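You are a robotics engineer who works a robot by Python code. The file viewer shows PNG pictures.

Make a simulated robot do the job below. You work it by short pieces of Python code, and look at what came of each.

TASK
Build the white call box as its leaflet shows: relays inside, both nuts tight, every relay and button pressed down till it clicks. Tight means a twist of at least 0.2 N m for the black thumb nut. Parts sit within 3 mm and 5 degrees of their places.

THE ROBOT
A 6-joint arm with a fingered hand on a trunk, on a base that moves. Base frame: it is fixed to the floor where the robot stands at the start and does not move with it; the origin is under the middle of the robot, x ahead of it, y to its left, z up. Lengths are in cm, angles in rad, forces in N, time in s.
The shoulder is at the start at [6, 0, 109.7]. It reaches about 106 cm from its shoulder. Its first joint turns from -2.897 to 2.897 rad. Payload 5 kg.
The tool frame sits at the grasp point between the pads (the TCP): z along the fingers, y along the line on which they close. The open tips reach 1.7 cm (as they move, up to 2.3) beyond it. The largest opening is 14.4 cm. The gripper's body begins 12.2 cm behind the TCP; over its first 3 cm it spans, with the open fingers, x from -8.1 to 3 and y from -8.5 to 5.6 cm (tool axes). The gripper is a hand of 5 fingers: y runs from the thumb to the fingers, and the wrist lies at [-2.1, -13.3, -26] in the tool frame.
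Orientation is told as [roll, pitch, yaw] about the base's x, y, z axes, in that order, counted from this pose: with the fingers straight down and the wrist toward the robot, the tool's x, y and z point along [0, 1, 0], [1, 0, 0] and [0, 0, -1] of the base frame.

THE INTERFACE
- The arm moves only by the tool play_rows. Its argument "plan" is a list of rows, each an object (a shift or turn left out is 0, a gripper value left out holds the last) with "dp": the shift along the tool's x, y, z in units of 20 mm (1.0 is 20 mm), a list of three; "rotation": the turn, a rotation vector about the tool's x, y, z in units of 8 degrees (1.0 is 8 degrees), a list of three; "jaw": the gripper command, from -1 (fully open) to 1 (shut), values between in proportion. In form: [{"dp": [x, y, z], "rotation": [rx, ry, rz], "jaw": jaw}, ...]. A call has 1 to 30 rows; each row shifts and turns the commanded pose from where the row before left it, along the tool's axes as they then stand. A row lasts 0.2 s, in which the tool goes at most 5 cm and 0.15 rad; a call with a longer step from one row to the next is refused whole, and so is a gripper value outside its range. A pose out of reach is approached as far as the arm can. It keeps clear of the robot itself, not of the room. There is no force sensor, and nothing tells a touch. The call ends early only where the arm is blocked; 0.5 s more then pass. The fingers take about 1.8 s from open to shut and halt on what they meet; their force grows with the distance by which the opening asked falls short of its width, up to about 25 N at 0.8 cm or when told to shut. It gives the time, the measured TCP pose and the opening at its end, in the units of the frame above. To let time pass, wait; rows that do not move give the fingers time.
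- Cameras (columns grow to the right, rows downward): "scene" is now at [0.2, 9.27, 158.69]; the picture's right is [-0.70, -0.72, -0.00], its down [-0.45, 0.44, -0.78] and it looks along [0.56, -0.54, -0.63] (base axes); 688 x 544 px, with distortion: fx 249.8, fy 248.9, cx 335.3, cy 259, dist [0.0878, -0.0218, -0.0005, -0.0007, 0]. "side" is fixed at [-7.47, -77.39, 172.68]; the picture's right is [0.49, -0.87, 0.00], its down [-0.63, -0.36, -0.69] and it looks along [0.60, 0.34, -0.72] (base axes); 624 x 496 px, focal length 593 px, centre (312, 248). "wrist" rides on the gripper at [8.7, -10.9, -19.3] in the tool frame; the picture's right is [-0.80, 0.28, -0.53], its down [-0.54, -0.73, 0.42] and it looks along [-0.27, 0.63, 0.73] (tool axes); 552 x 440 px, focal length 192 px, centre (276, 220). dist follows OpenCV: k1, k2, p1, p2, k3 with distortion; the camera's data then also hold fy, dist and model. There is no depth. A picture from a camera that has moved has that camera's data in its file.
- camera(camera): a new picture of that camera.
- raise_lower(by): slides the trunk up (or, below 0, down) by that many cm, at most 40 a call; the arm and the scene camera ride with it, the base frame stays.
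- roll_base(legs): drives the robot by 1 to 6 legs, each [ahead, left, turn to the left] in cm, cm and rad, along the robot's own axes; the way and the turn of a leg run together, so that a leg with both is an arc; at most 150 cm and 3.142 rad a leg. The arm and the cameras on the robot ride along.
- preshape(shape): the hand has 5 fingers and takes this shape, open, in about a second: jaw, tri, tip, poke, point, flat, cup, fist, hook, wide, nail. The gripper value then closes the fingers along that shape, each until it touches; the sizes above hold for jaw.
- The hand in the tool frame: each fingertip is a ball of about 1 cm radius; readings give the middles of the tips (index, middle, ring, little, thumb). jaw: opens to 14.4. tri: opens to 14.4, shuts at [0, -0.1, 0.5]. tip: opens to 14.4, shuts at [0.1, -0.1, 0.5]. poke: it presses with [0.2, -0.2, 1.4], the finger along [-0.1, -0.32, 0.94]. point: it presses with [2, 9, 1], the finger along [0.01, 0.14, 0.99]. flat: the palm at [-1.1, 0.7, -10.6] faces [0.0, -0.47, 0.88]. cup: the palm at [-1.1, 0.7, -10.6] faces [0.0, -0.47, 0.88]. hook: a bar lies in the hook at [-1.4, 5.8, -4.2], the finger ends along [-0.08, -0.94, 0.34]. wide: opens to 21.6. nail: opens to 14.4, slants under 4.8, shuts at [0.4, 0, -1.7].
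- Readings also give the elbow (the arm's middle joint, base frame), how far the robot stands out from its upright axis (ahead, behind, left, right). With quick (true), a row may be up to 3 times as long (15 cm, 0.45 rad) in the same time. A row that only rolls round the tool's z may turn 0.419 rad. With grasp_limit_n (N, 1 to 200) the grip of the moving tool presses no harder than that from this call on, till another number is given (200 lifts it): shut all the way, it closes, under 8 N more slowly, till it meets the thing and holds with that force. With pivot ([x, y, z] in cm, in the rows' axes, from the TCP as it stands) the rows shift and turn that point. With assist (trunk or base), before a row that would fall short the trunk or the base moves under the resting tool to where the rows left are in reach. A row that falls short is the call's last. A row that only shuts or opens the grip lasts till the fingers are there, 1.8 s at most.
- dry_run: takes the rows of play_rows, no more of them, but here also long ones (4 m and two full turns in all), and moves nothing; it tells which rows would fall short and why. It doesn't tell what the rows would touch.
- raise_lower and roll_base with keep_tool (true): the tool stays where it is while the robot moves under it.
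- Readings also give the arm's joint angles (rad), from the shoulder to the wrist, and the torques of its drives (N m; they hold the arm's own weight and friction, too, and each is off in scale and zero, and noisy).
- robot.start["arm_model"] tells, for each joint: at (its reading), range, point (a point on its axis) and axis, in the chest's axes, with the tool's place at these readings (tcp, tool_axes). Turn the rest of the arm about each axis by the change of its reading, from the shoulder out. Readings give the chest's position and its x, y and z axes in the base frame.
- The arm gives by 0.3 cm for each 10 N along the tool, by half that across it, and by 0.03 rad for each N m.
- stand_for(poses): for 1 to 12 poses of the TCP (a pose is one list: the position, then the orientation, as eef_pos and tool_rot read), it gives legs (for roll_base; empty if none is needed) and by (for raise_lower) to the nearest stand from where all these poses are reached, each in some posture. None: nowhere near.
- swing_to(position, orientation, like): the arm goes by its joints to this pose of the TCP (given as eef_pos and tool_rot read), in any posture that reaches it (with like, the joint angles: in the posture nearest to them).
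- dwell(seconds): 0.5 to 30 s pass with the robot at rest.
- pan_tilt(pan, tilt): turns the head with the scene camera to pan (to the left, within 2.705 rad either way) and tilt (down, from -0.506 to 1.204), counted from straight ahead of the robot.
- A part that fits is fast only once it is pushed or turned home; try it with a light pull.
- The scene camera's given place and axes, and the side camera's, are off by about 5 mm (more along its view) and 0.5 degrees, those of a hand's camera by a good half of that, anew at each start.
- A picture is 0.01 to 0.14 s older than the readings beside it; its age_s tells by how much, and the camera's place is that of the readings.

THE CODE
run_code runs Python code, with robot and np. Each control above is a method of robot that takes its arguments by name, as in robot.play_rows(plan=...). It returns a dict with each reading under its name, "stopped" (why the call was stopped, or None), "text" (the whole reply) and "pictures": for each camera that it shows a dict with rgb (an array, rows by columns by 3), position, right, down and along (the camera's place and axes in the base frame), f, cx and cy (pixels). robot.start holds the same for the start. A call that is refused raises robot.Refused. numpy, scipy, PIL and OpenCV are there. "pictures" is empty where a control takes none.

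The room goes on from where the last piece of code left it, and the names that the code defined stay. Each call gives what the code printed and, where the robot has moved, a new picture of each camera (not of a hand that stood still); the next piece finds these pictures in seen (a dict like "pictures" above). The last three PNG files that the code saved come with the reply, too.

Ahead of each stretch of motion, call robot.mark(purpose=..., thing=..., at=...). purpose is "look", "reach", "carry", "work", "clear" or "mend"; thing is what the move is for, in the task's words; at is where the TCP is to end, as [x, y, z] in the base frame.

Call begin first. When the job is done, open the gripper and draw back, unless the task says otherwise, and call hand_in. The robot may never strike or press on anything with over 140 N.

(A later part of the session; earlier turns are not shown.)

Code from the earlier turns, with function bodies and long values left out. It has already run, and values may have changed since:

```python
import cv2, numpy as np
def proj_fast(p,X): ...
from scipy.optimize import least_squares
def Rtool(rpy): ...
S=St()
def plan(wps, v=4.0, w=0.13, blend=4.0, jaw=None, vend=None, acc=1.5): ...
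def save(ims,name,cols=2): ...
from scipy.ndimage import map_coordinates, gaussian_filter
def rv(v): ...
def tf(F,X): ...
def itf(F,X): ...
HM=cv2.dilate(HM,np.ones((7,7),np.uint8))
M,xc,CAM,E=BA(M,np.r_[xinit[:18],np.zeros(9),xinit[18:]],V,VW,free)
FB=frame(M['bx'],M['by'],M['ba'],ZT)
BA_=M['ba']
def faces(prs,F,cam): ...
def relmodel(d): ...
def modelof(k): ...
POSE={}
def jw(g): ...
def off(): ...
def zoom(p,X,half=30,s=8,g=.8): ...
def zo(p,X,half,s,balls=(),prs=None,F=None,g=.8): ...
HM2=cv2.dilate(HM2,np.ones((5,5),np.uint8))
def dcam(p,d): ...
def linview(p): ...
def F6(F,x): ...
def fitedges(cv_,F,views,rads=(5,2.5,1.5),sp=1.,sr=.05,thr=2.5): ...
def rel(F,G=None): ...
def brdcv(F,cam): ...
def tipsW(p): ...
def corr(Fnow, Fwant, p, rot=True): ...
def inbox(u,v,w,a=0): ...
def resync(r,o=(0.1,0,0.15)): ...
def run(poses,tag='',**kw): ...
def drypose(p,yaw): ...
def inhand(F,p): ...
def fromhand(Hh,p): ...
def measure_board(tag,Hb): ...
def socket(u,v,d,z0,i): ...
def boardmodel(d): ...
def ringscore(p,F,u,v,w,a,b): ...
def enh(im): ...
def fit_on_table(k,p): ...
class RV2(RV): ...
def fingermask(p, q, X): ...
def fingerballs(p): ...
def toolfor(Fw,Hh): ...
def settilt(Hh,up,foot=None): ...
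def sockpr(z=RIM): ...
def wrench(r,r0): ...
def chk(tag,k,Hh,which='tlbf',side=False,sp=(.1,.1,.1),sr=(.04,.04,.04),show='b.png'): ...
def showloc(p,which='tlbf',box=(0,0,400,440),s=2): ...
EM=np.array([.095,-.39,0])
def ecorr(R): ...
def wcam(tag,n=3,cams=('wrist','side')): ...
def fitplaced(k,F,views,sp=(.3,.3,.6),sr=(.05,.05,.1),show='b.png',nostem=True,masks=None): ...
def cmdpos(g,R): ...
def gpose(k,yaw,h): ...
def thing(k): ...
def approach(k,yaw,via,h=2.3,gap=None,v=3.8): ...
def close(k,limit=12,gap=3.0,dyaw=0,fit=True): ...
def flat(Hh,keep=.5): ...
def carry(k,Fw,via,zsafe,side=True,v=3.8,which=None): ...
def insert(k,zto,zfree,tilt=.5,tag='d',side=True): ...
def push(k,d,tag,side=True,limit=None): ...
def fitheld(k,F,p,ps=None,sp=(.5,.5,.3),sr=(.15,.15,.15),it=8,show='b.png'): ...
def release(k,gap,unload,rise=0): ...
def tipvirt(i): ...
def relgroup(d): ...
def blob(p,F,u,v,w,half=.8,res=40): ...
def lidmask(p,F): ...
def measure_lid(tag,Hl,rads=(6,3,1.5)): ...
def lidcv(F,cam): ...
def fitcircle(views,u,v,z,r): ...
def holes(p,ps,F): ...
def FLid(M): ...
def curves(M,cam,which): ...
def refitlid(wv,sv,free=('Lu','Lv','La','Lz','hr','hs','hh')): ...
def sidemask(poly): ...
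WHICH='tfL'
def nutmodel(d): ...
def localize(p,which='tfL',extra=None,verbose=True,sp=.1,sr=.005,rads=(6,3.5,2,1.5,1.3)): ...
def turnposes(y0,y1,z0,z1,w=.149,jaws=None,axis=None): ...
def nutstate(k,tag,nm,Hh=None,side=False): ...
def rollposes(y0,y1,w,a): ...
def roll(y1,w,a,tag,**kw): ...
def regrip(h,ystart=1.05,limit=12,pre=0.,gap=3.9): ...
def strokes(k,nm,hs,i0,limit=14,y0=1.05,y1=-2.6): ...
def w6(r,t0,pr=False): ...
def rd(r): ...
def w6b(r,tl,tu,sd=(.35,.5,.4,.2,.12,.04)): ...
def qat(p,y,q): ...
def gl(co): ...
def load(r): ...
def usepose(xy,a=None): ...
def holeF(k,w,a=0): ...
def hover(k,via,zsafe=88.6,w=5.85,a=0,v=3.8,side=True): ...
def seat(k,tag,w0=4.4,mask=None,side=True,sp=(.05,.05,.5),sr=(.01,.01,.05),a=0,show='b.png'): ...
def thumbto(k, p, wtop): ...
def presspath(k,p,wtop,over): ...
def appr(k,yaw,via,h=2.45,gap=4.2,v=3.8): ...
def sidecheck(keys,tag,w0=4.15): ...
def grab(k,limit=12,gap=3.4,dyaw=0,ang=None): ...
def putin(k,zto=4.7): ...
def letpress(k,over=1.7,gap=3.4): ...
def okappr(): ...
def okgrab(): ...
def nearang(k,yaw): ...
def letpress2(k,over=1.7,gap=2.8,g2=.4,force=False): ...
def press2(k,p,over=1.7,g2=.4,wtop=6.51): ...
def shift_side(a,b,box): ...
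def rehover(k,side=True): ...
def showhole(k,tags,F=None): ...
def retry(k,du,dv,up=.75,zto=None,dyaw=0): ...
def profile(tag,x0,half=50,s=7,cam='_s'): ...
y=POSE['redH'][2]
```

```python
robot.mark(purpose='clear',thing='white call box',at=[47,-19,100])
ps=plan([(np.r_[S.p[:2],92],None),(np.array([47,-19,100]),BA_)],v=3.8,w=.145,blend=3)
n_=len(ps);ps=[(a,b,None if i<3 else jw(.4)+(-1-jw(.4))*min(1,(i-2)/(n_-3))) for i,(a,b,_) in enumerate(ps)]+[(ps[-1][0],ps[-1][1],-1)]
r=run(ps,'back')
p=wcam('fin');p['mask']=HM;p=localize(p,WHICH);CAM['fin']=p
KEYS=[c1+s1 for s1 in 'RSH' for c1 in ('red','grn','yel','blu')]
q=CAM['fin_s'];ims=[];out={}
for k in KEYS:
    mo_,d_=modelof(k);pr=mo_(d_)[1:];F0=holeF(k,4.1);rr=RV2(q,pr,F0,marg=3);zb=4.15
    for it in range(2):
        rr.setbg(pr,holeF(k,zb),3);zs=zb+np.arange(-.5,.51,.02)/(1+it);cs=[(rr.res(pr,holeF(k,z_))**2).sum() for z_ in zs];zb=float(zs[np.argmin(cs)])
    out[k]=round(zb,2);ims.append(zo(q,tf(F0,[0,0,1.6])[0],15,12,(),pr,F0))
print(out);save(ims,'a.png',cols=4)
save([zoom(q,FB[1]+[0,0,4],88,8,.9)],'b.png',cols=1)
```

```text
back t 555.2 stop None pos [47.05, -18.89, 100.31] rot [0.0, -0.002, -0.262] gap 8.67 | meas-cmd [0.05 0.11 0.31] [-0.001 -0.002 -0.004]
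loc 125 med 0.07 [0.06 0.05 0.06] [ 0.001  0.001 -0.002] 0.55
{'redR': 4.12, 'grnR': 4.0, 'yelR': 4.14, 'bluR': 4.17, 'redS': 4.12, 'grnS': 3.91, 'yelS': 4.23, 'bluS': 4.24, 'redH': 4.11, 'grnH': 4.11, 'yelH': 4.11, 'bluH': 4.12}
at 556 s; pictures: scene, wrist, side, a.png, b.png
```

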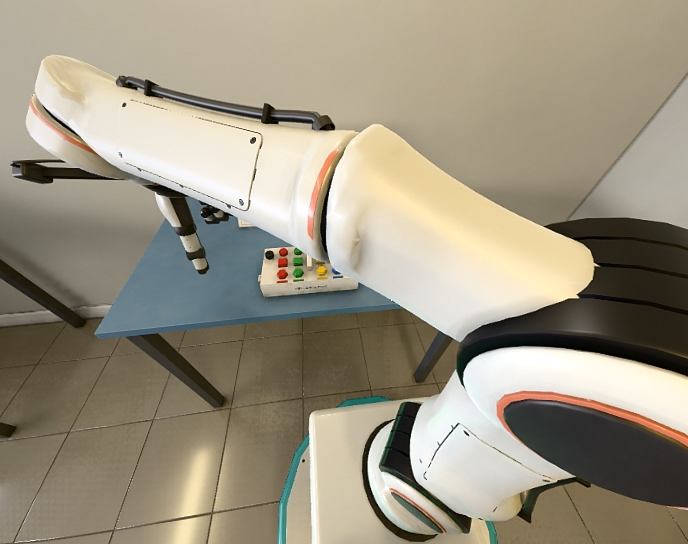

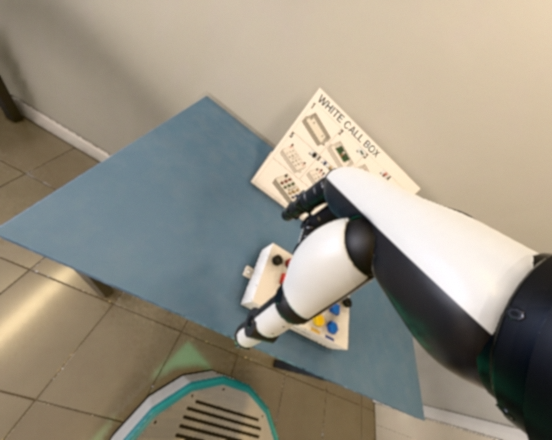

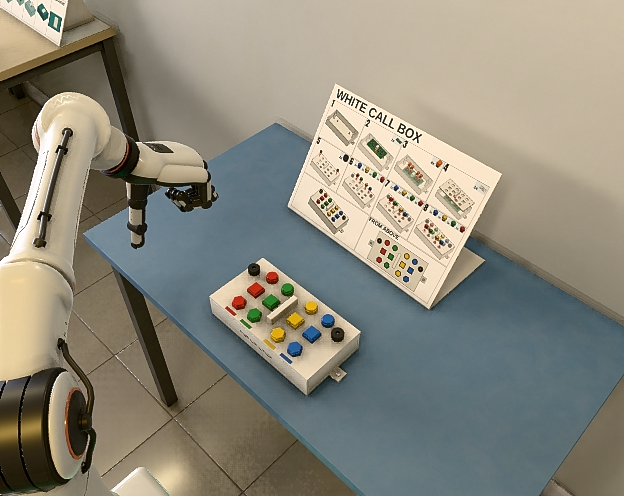

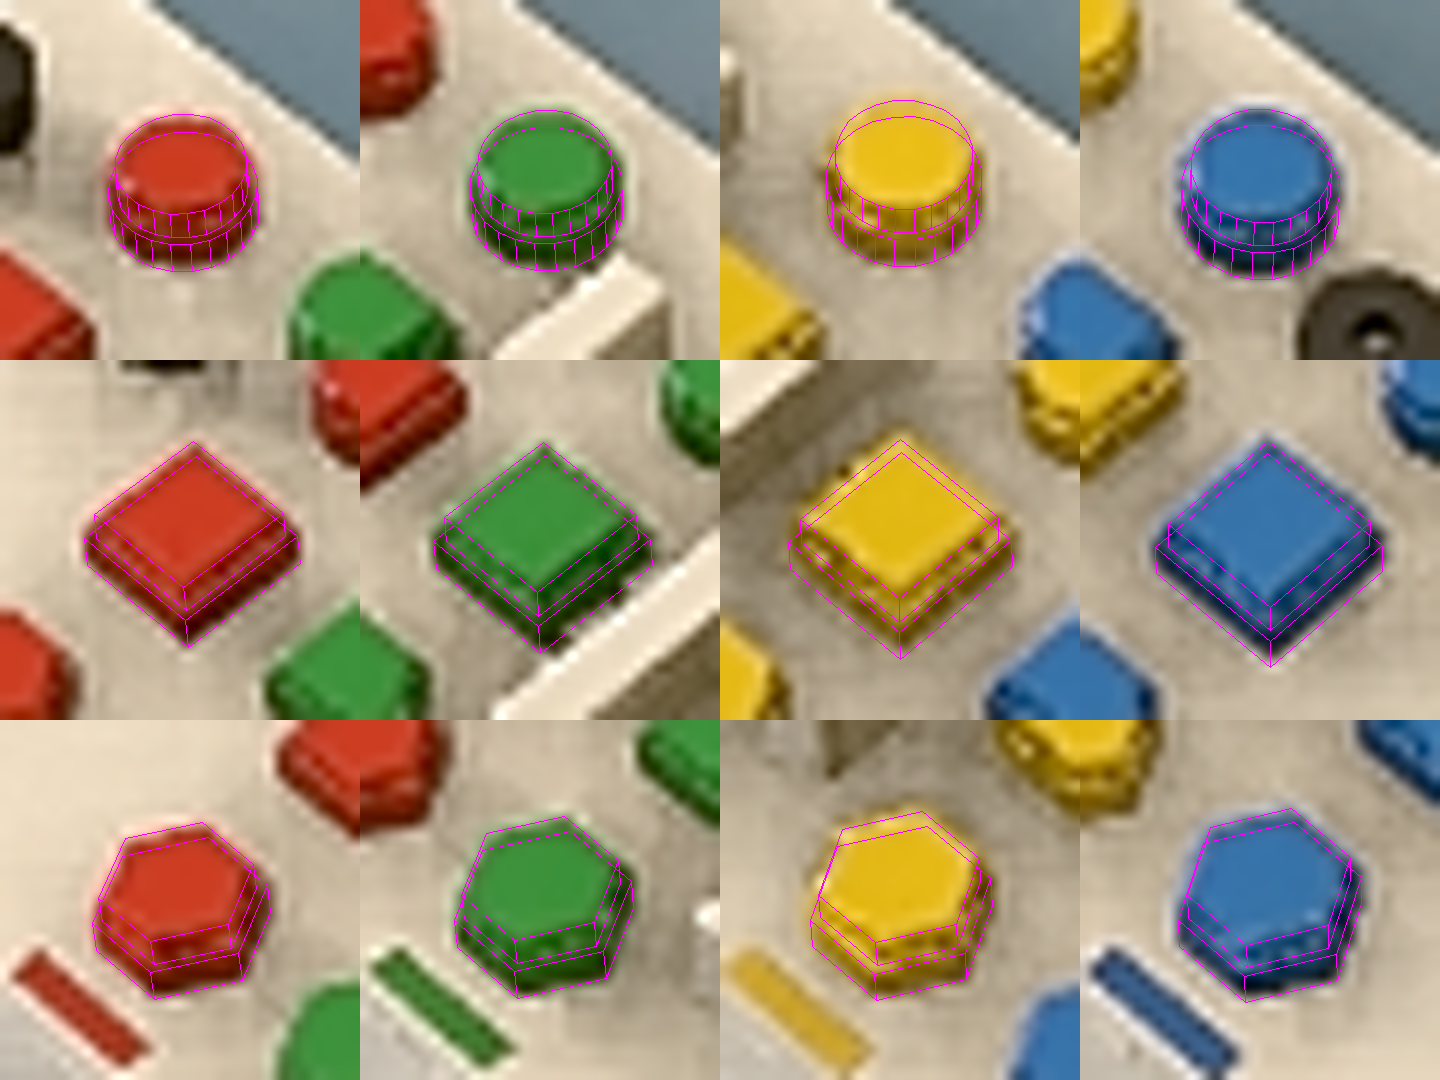

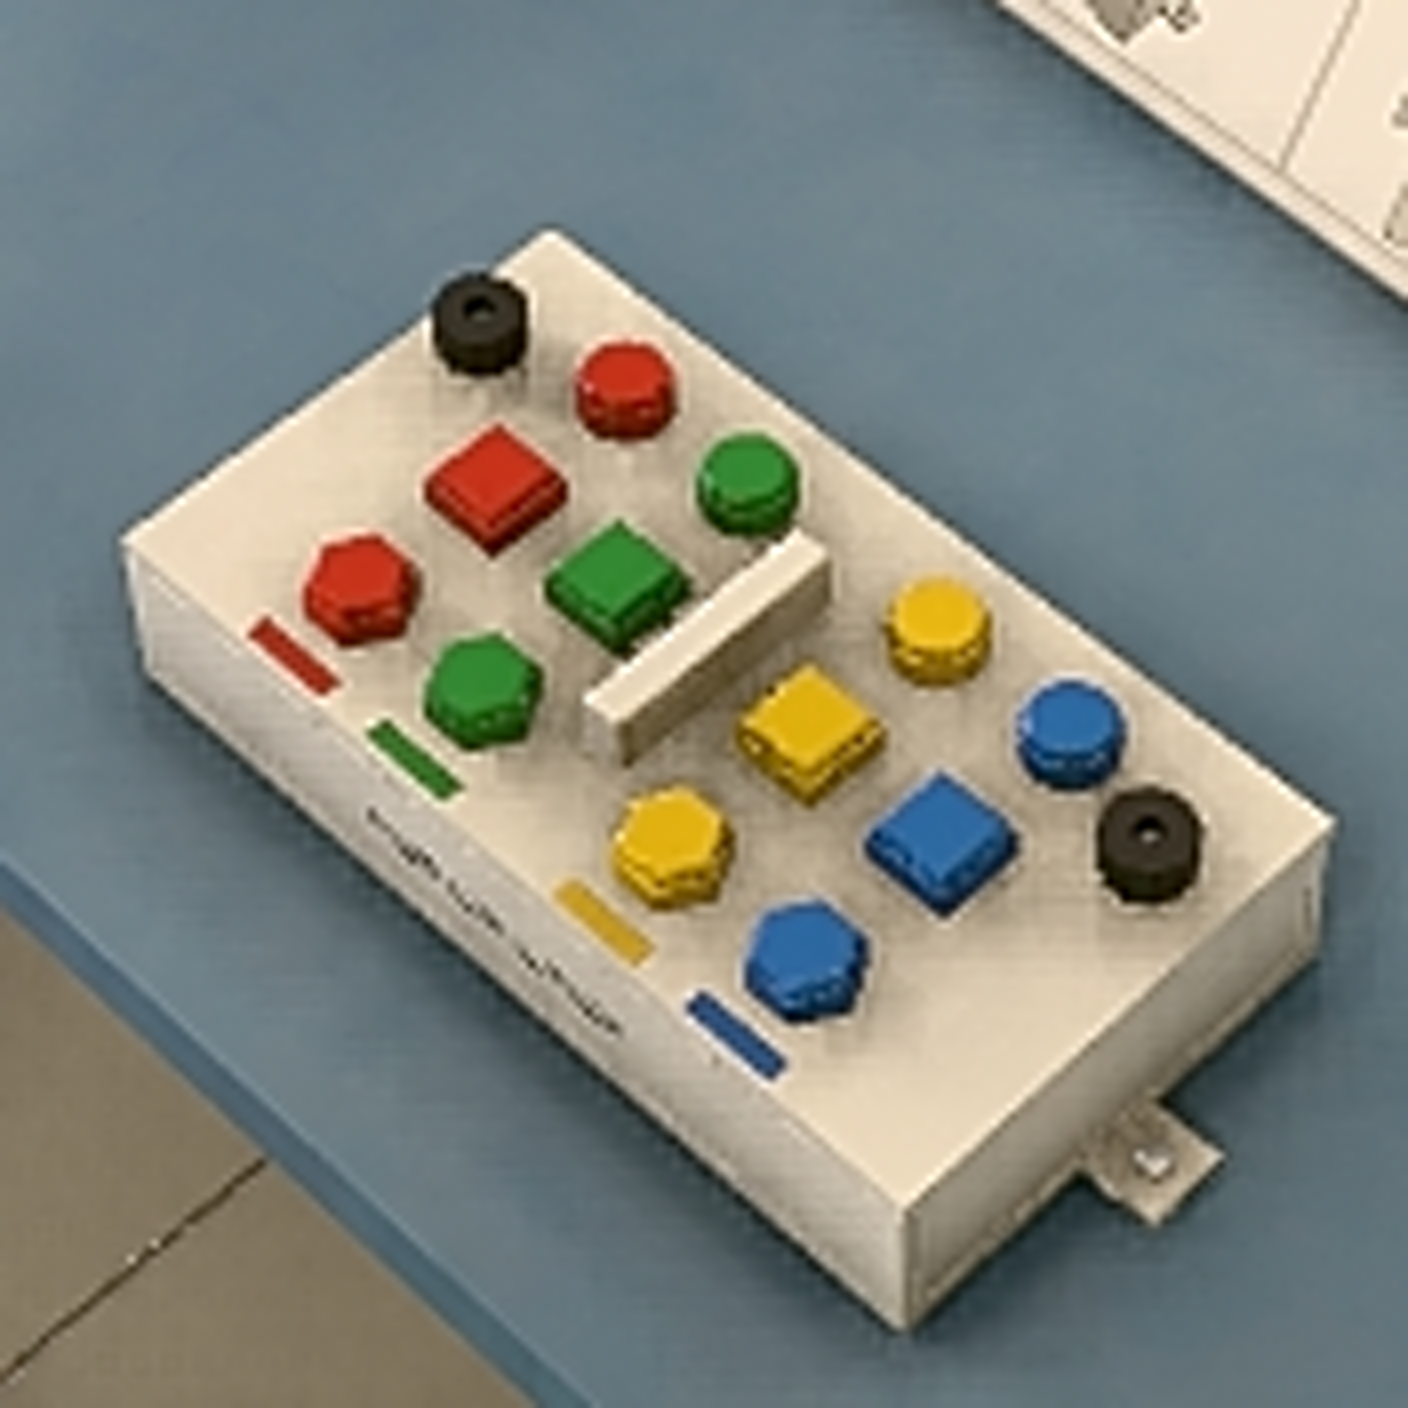

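```python
def chroma(q,k):
    a=q['rgb'].astype(np.float32);s_=a.sum(2)+30
    return a/s_[...,None]
def dshift(k,ta,tb):
    # height change of button k from picture ta to tb (side camera), by its silhouette in chroma
    qa,qb=CAM[ta+'_s'],CAM[tb+'_s'];F0=holeF(k,4.15);mo_,d_=modelof(k);pr=mo_(d_)[1:]
    m_=np.zeros(qa['rgb'].shape[:2],np.uint8)
    for _,Y in faces(pr,F0,qa['position']): cv2.fillPoly(m_,[(proj_fast(qa,tf(F0,Y))*16).round().astype(np.int32)],1,8,4)
    m_=cv2.dilate(m_,np.ones((3,3),np.uint8))>0;yy,xx=np.nonzero(m_)
    X=tf(F0,[0,0,1.6])[0];dz=(proj_fast(qa,X+[0,0,.1])-proj_fast(qa,X))[0]*10
    A_,B_=[gaussian_filter(chroma(q_,k),(.7,.7,0)) for q_ in (qa,qb)]
    def cost(x):
        v_=np.stack([map_coordinates(B_[...,c1],[yy+x[1],xx+x[0]],order=3) for c1 in range(3)],1);e_=v_-A_[yy,xx];e_-=np.median(e_,0)
        return np.log1p((e_**2).sum(1)/.02**2).sum()
    zs=np.arange(-.4,.41,.02);return round(float(zs[np.argmin([cost(dz*z_) for z_ in zs])]),2)
for k in KEYS:
    later={'R':'bluSa','S':'bluHa','H':'fin'}[k[-1]]
    print(k,'unpressed->final',dshift(k,k+'e','fin'),'| after press->final',dshift(k,later,'fin'))
X=holeF('bluS',5.7)[1];X2=holeF('yelS',5.7)[1]
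save([zoom(CAM[t_+'_s'],X,15,12) for t_ in ('bluSe','bluHa','fin')]+[zoom(CAM[t_+'_s'],X2,15,12) for t_ in ('yelSe','bluHa','fin')],'a.png',cols=3)
```

```text
redR unpressed->final -0.08 | after press->final 0.02
grnR unpressed->final -0.06 | after press->final 0.0
yelR unpressed->final -0.06 | after press->final 0.02
bluR unpressed->final -0.1 | after press->final 0.04
redS unpressed->final -0.06 | after press->final 0.02
grnS unpressed->final -0.12 | after press->final 0.02
yelS unpressed->final 0.04 | after press->final 0.18
bluS unpressed->final 0.06 | after press->final 0.14
redH unpressed->final -0.16 | after press->final 0.0
grnH unpressed->final -0.1 | after press->final 0.0
yelH unpressed->final -0.1 | after press->final 0.0
bluH unpressed->final -0.02 | after press->final 0.0
at 556 s; pictures: a.png
```

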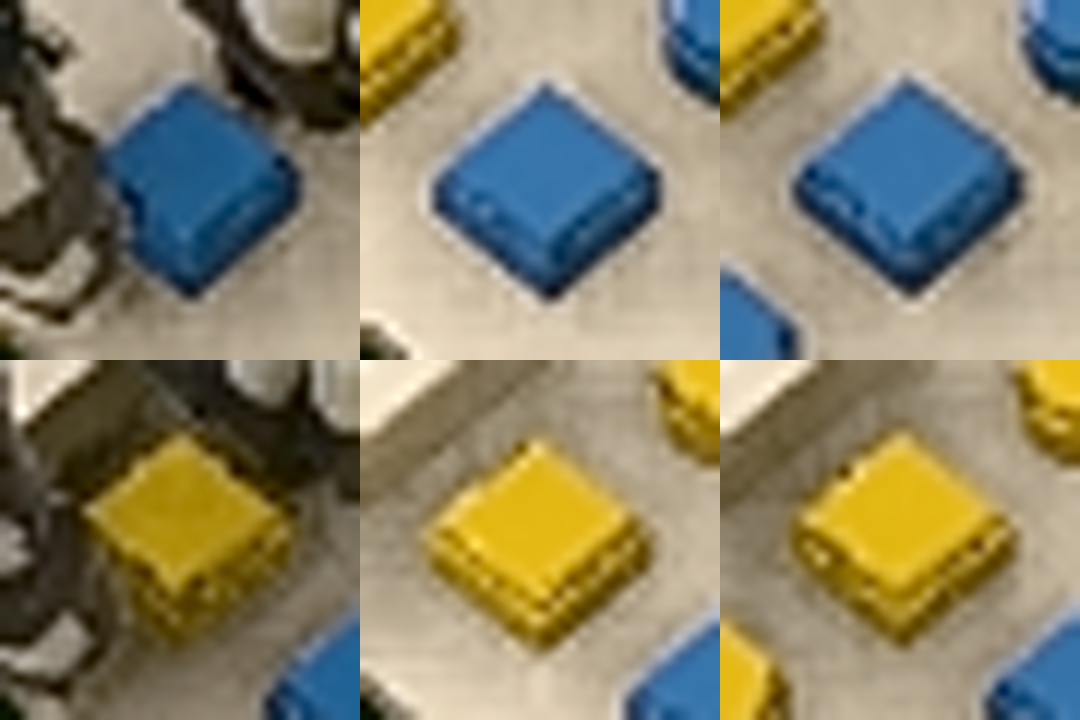

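```python
Rg=Rtool([0,0,BA_])
def presscmd(k):
    th=np.array([.03,-1.0,.4])-EM;g=holeF(k,6.51)[1]-Rg@np.r_[th[:2],th[2]+1.43];return cmdpos(g,Rg)-[0,0,.25]
cy,cb=presscmd('yelS'),presscmd('bluS');print(cy,cb)
robot.mark(purpose='mend',thing=thing('yelS'),at=list(map(float,cy)));S.bad=False
ps=plan([(np.r_[cy[:2]+[0,3],91.5],Rg),(cy+[0,0,3.4],Rg),(cy+[0,0,.9],Rg)],v=3.8,w=.145,blend=2,jaw=jw(.45))
r=run(ps,'over');r0=S.r;print(r['fingertips'][0],r['fingertips'][4])
p=wcam('rp0');p['mask']=HM2;p=localize(p,WHICH);t,R=p['tcp'];print('thumb at',itf(FB,t+R@(tipvirt(4)+[0,0,1.43]))[0].round(2),'want',itf(FB,holeF('yelS',6.51)[1])[0].round(2))
```

```text
[ 48.754 -42.453  86.285] [ 47.663 -46.613  86.285]
over t 558.5 stop None pos [48.75, -42.5, 87.52] rot [0.002, -0.002, -0.262] gap 0.77 | meas-cmd [-0.   -0.05  0.33] [ 0.001 -0.002 -0.004]
[0.24, 0.82, 0.31] [0.13, -1.22, 0.35]
loc 151 med 0.07 [ 0.01 -0.05  0.04] [0.001 0.001 0.001] 0.66
thumb at [ 3.09 -0.15  7.58] want [3.31 0.05 6.51]
at 558 s; pictures: scene, wrist, side
```

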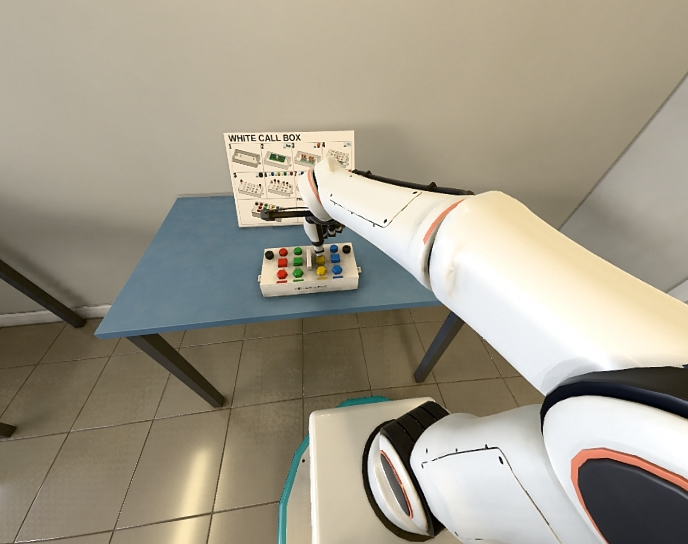

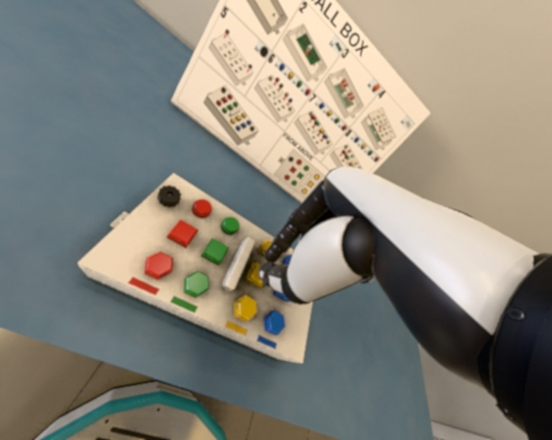

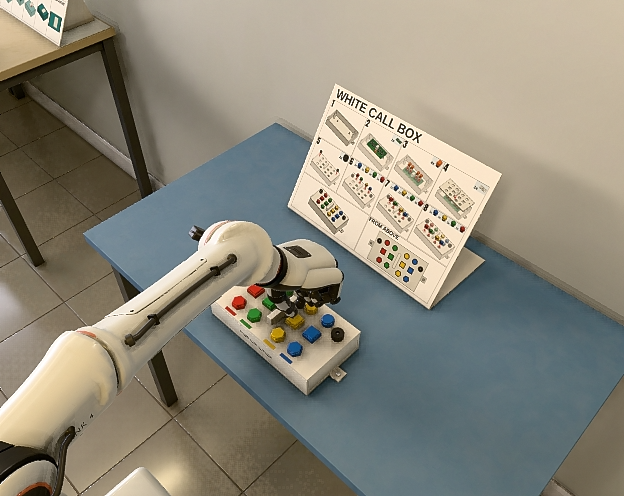

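```python
dd=FB[0]@[.18,.05,0];cy2,cb2=cy+dd,cb+dd
dn=lambda c1,zs:[(c1+[0,0,z_],Rg,None) for z_ in zs]
r=run(dn(cy2,[.5,.1,-.3,-.65,-1.,-1.35,-1.7]),'press yel');print(wrench(r,r0),r['fingertips'][4]);p,o=seat('yelS','yelSg',4.1,mask=HM2,show=None);print('tcp z %.2f'%p['tcp'][0][2])
robot.mark(purpose='mend',thing=thing('bluS'),at=list(map(float,cb2)))
r=run(dn(cy2,[-.8,.3])+[(cy2*.9+cb2*.1+[0,0,1.0],Rg,None),(cy2*.5+cb2*.5+[0,0,1.2],Rg,None),(cy2*.1+cb2*.9+[0,0,1.1],Rg,None)]+dn(cb2,[.8,.4,.05,-.3,-.65,-1.,-1.35,-1.7]),'press blu');print(wrench(r,r0),r['fingertips'][4])
p,o=seat('bluS','bluSg',4.1,mask=HM2,show='c.png');print('tcp z %.2f'%p['tcp'][0][2])
for k in KEYS: print(k,'under thumb->fin',dshift(k,k+'f','fin'))
X=holeF('bluH',5.7)[1];X2=holeF('yelH',5.7)[1]
save([zoom(CAM[t_+'_s'],X,15,12) for t_ in ('bluHe','bluHf','yelHc','fin')]+[zoom(CAM[t_+'_s'],X2,15,12) for t_ in ('yelHe','yelHf','grnHc','fin')],'a.png',cols=4)
```

```text
press yel t 560.3 stop None pos [48.78, -42.47, 86.44] rot [0.008, 0.0, -0.261] gap 0.48 | meas-cmd [0.02 0.17 1.85] [ 0.008 -0.002 -0.003]
[-9.2  0.5 26.8] [-0.07, -1.32, 0.43]
loc 152 med 0.06 [ 0.01 -0.06  0.09] [ 0.002 -0.001  0.001] 0.65
yelS foot w [3.63, 3.91]
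tcp z 86.48
press blu t 563.2 stop None pos [47.72, -46.47, 86.46] rot [0.008, 0.0, -0.261] gap 0.49 | meas-cmd [0.05 0.33 1.87] [ 0.008 -0.002 -0.003]
[-9.   1.1 27.6] [-0.11, -1.4, 0.35]
loc 153 med 0.06 [ 0.11 -0.07  0.01] [ 0.002 -0.     0.002] 0.66
bluS foot w [3.93, 4.07]
tcp z 86.49
redR under thumb->fin 0.1
grnR under thumb->fin 0.08
yelR under thumb->fin 0.12
bluR under thumb->fin 0.14
redS under thumb->fin 0.04
grnS under thumb->fin 0.08
yelS under thumb->fin 0.2
bluS under thumb->fin 0.18
redH under thumb->fin 0.06
grnH under thumb->fin 0.08
yelH under thumb->fin 0.14
bluH under thumb->fin 0.06
at 563 s; pictures: scene, wrist, side, c.png, a.png
```

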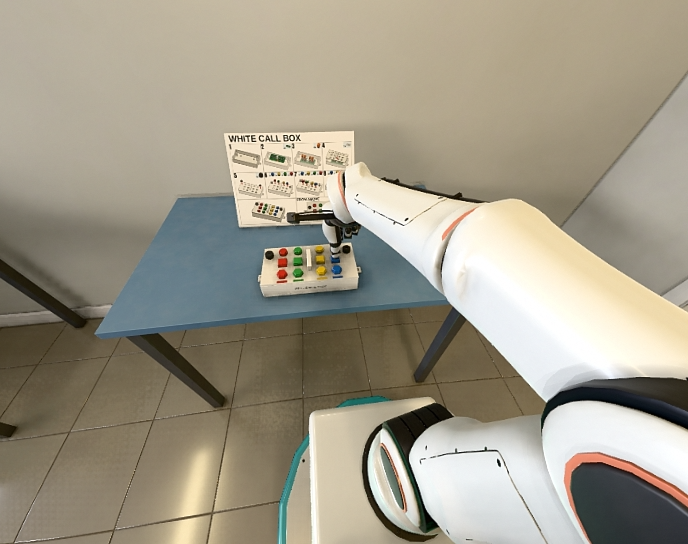

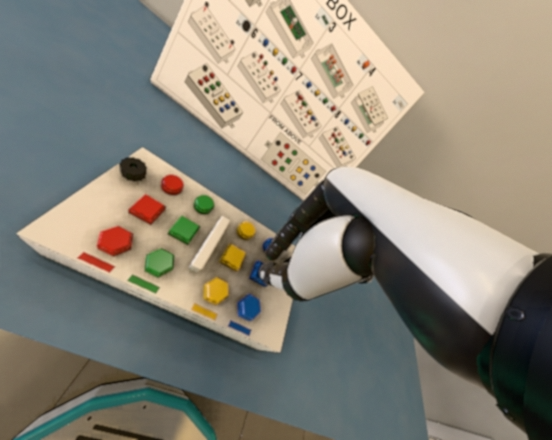

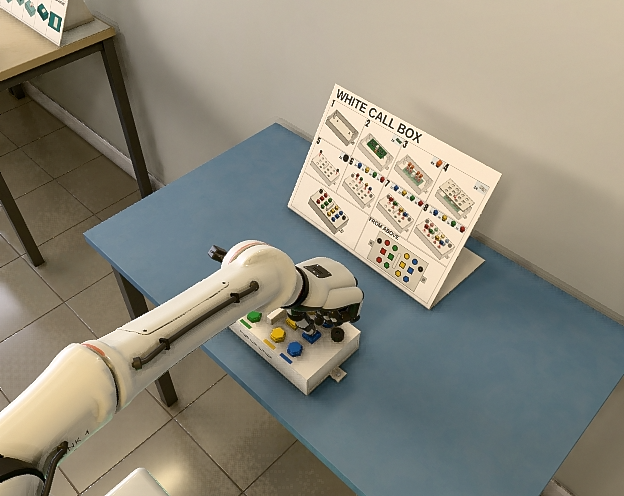

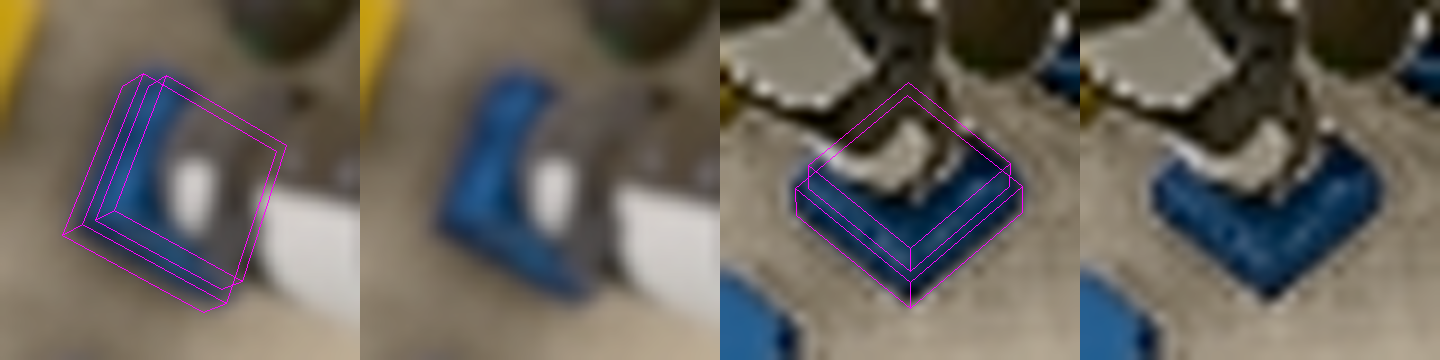

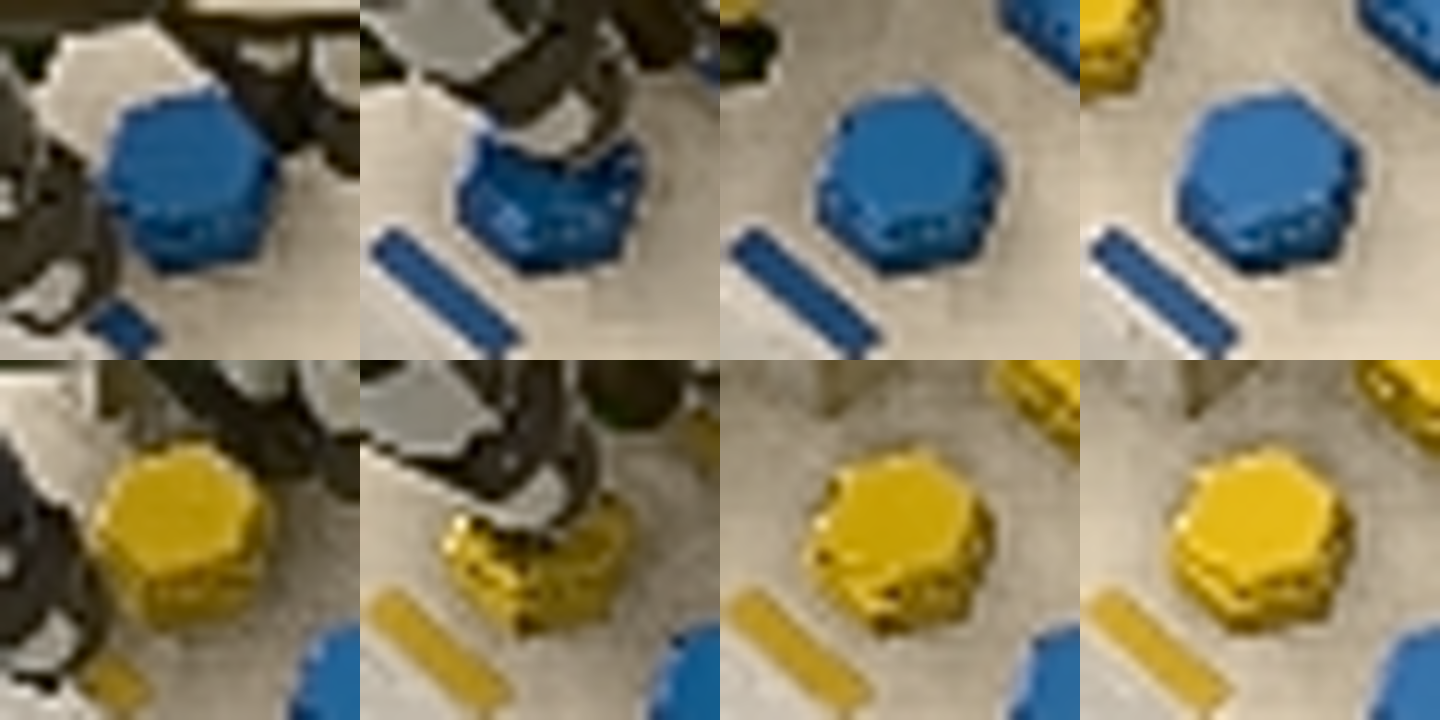

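```python
robot.mark(purpose='clear',thing='white call box',at=[47,-19,100])
ps=plan([(np.r_[S.p[:2],93],None),(np.array([47,-19,100]),BA_)],v=3.8,w=.145,blend=3)
n_=len(ps);ps=[(a,b,None if i<3 else -1) for i,(a,b,_) in enumerate(ps)]
r=run(ps,'back')
p=wcam('fin2');p['mask']=HM;p=localize(p,WHICH);CAM['fin2']=p
q=CAM['fin2_s'];ims=[];out={}
for k in KEYS:
    mo_,d_=modelof(k);pr=mo_(d_)[1:];F0=holeF(k,4.1);rr=RV2(q,pr,F0,marg=3);zb=4.15
    for it in range(2):
        rr.setbg(pr,holeF(k,zb),3);zs=zb+np.arange(-.5,.51,.02)/(1+it);cs=[(rr.res(pr,holeF(k,z_))**2).sum() for z_ in zs];zb=float(zs[np.argmin(cs)])
    print(k,'foot w %.2f'%zb,'| change since last check',dshift(k,'fin','fin2'),'| since unpressed',dshift(k,k+'e','fin2'))
    ims.append(zo(q,tf(F0,[0,0,1.6])[0],15,12,(),pr,F0))
save(ims,'a.png',cols=4)
```

```text
back t 566.3 stop None pos [47.01, -18.8, 100.27] rot [0.001, -0.001, -0.263] gap 14.24 | meas-cmd [0.01 0.2  0.27] [ 0.001 -0.001 -0.005]
loc 125 med 0.08 [-0.01  0.11  0.04] [-0.     0.004 -0.002] 0.54
redR foot w 4.12 | change since last check 0.0 | since unpressed -0.08
grnR foot w 4.00 | change since last check 0.0 | since unpressed -0.06
yelR foot w 4.14 | change since last check 0.0 | since unpressed -0.06
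bluR foot w 4.17 | change since last check 0.02 | since unpressed -0.08
redS foot w 4.13 | change since last check 0.0 | since unpressed -0.04
grnS foot w 3.86 | change since last check -0.02 | since unpressed -0.18
yelS foot w 4.13 | change since last check -0.12 | since unpressed -0.06
bluS foot w 4.10 | change since last check -0.14 | since unpressed -0.08
redH foot w 4.11 | change since last check 0.0 | since unpressed -0.16
grnH foot w 4.11 | change since last check 0.0 | since unpressed -0.1
yelH foot w 4.11 | change since last check 0.0 | since unpressed -0.1
bluH foot w 4.12 | change since last check 0.0 | since unpressed -0.02
at 566 s; pictures: scene, wrist, side, a.png
```

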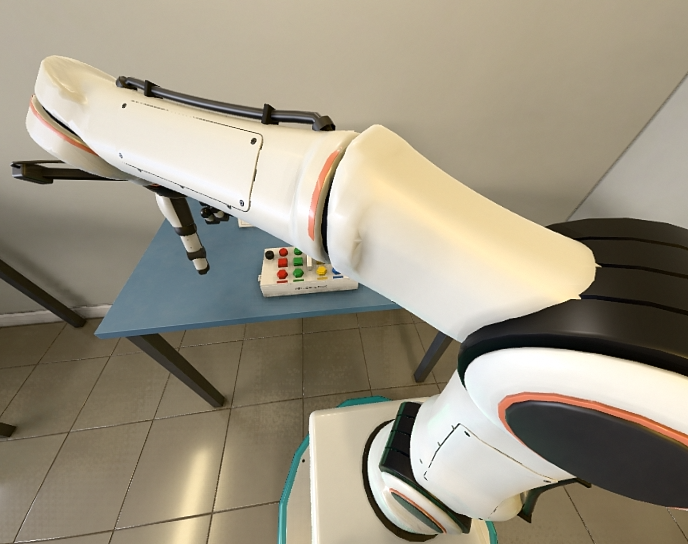

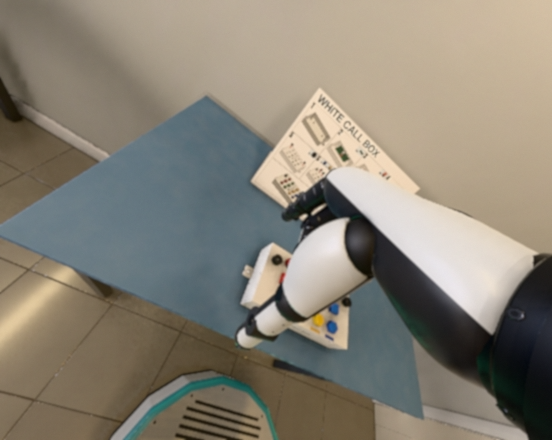

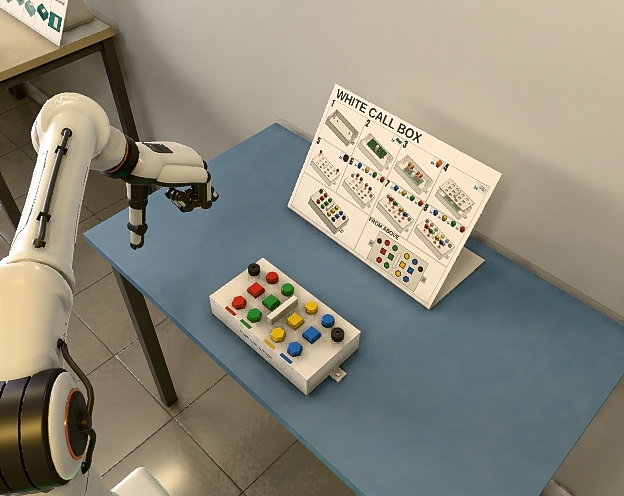

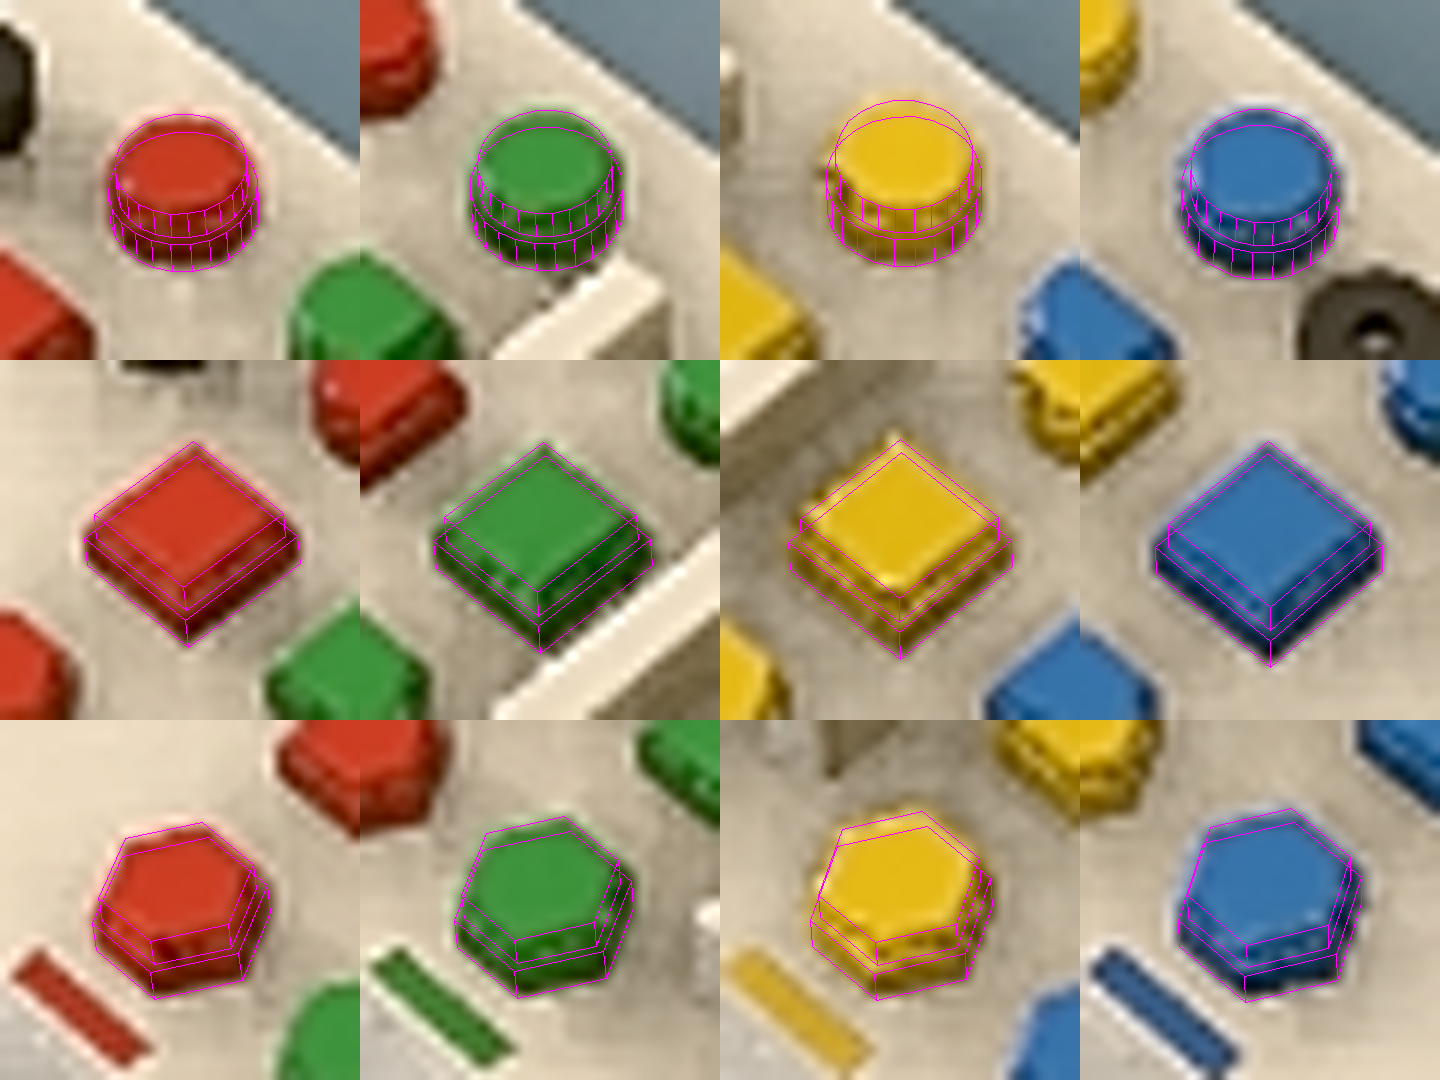

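```python
def d2(k,ta,tb):
    qa,qb=CAM[ta+'_s'],CAM[tb+'_s'];F0=holeF(k,4.12);mo_,d_=modelof(k);pr=mo_(d_)[1:]
    m_=np.zeros(qa['rgb'].shape[:2],np.uint8)
    for _,Y in faces(pr,F0,qa['position']): cv2.fillPoly(m_,[(proj_fast(qa,tf(F0,Y))*16).round().astype(np.int32)],1,8,4)
    m_=cv2.dilate(m_,np.ones((3,3),np.uint8))>0;yy,xx=np.nonzero(m_);X=tf(F0,[0,0,1.6])[0]
    Jm=np.array([(proj_fast(qa,X+.1*a_)-proj_fast(qa,X))[0]*10 for a_ in (FB[0][:,1],np.array([0,0,1.]))]).T
    A_,B_=[gaussian_filter(q_['rgb'].astype(float),(.8,.8,0)) for q_ in (qa,qb)];a_=A_[yy,xx];cx,cy_=xx-xx.mean(),yy-yy.mean()
    def f(x):
        v_=np.stack([map_coordinates(B_[...,c1],[yy+x[1],xx+x[0]],order=3) for c1 in range(3)],1)
        e_=(v_*(1+x[2]+x[3]*cx+x[4]*cy_)[:,None]-a_).ravel()/4;return np.sign(e_)*np.sqrt(np.log1p(e_**2))
    x=least_squares(f,np.zeros(5),x_scale=[.2,.2,.05,.005,.005]).x
    return x[:2].round(2),'(v,w) cm',np.linalg.solve(Jm,x[:2]).round(3)
for k in KEYS[:8]:
    print(k,*d2(k,'bluSa' if k[-1]=='R' else 'bluHa','fin2'),'| first check',*d2(k,'bluSa' if k[-1]=='R' else 'bluHa','fin'))
for k in KEYS[:4]: print(k,'across the squares',*d2(k,'bluSa','bluHa'))
save([zoom(CAM[t_+'_s'],holeF(k,5.7)[1],15,12) for k in ('bluR','yelR','redS') for t_ in (k+'e','bluSa' if k[-1]=='R' else 'bluHa','bluHa','fin2')],'a.png',cols=4)
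```

```text
redR [-0.06 -0.09] (v,w) cm [-0.015  0.038] | first check [-0.03 -0.08] (v,w) cm [-0.007  0.03 ]
grnR [-0.13 -0.12] (v,w) cm [-0.031  0.063] | first check [-0.08 -0.08] (v,w) cm [-0.02   0.043]
yelR [-0.07  0.07] (v,w) cm [-0.02  -0.002] | first check [-0.15  0.05] (v,w) cm [-0.041  0.024]
bluR [-0.04 -0.1 ] (v,w) cm [-0.013  0.044] | first check [-0.04 -0.1 ] (v,w) cm [-0.011  0.042]
redS [-0.03 -0.06] (v,w) cm [-0.006  0.022] | first check [-0.03 -0.03] (v,w) cm [-0.007  0.014]
grnS [-0.02  0.02] (v,w) cm [-0.004 -0.002] | first check [-0.09 -0.06] (v,w) cm [-0.02   0.036]
yelS [-0.04 -0.07] (v,w) cm [-0.009  0.03 ] | first check [ 0.34 -0.16] (v,w) cm [ 0.086 -0.035]
bluS [-0.11 -0.05] (v,w) cm [-0.028  0.044] | first check [ 0.14 -0.47] (v,w) cm [0.037 0.109]
redR across the squares [-0.02 -0.  ] (v,w) cm [-0.006  0.006]
grnR across the squares [-0.04  0.  ] (v,w) cm [-0.01   0.008]
yelR across the squares [-0.14  0.08] (v,w) cm [-0.038  0.011]
bluR across the squares [-0.02 -0.04] (v,w) cm [-0.007  0.019]
at 566 s; pictures: a.png
```

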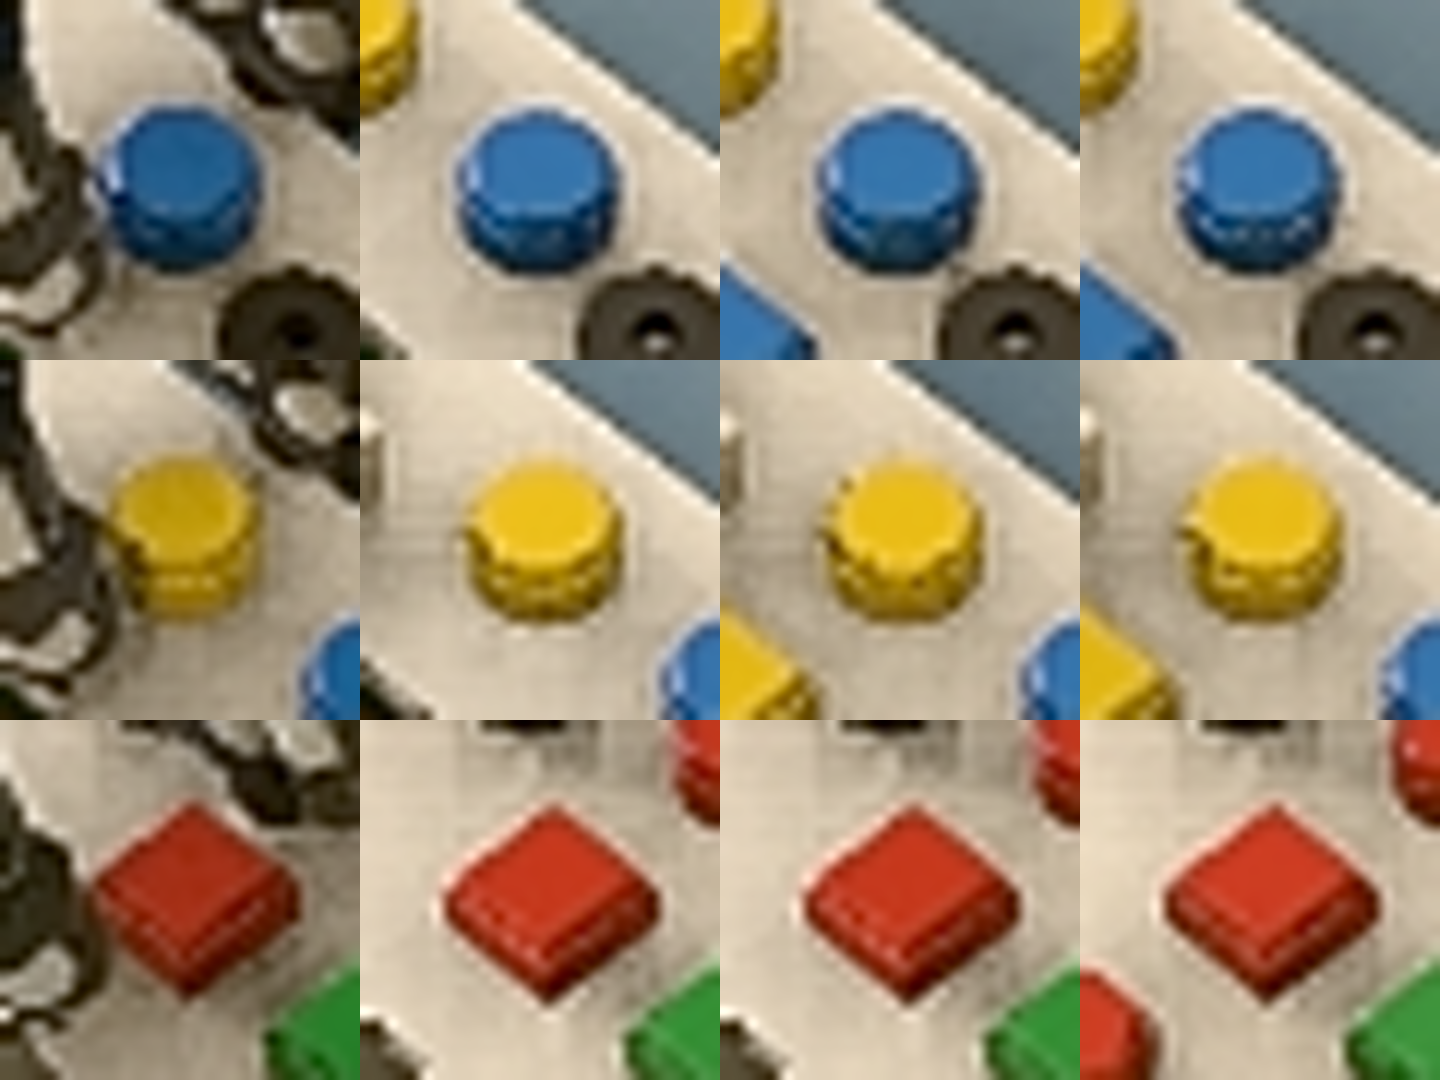

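Request:
hand_in()

```text
Handed in.
```

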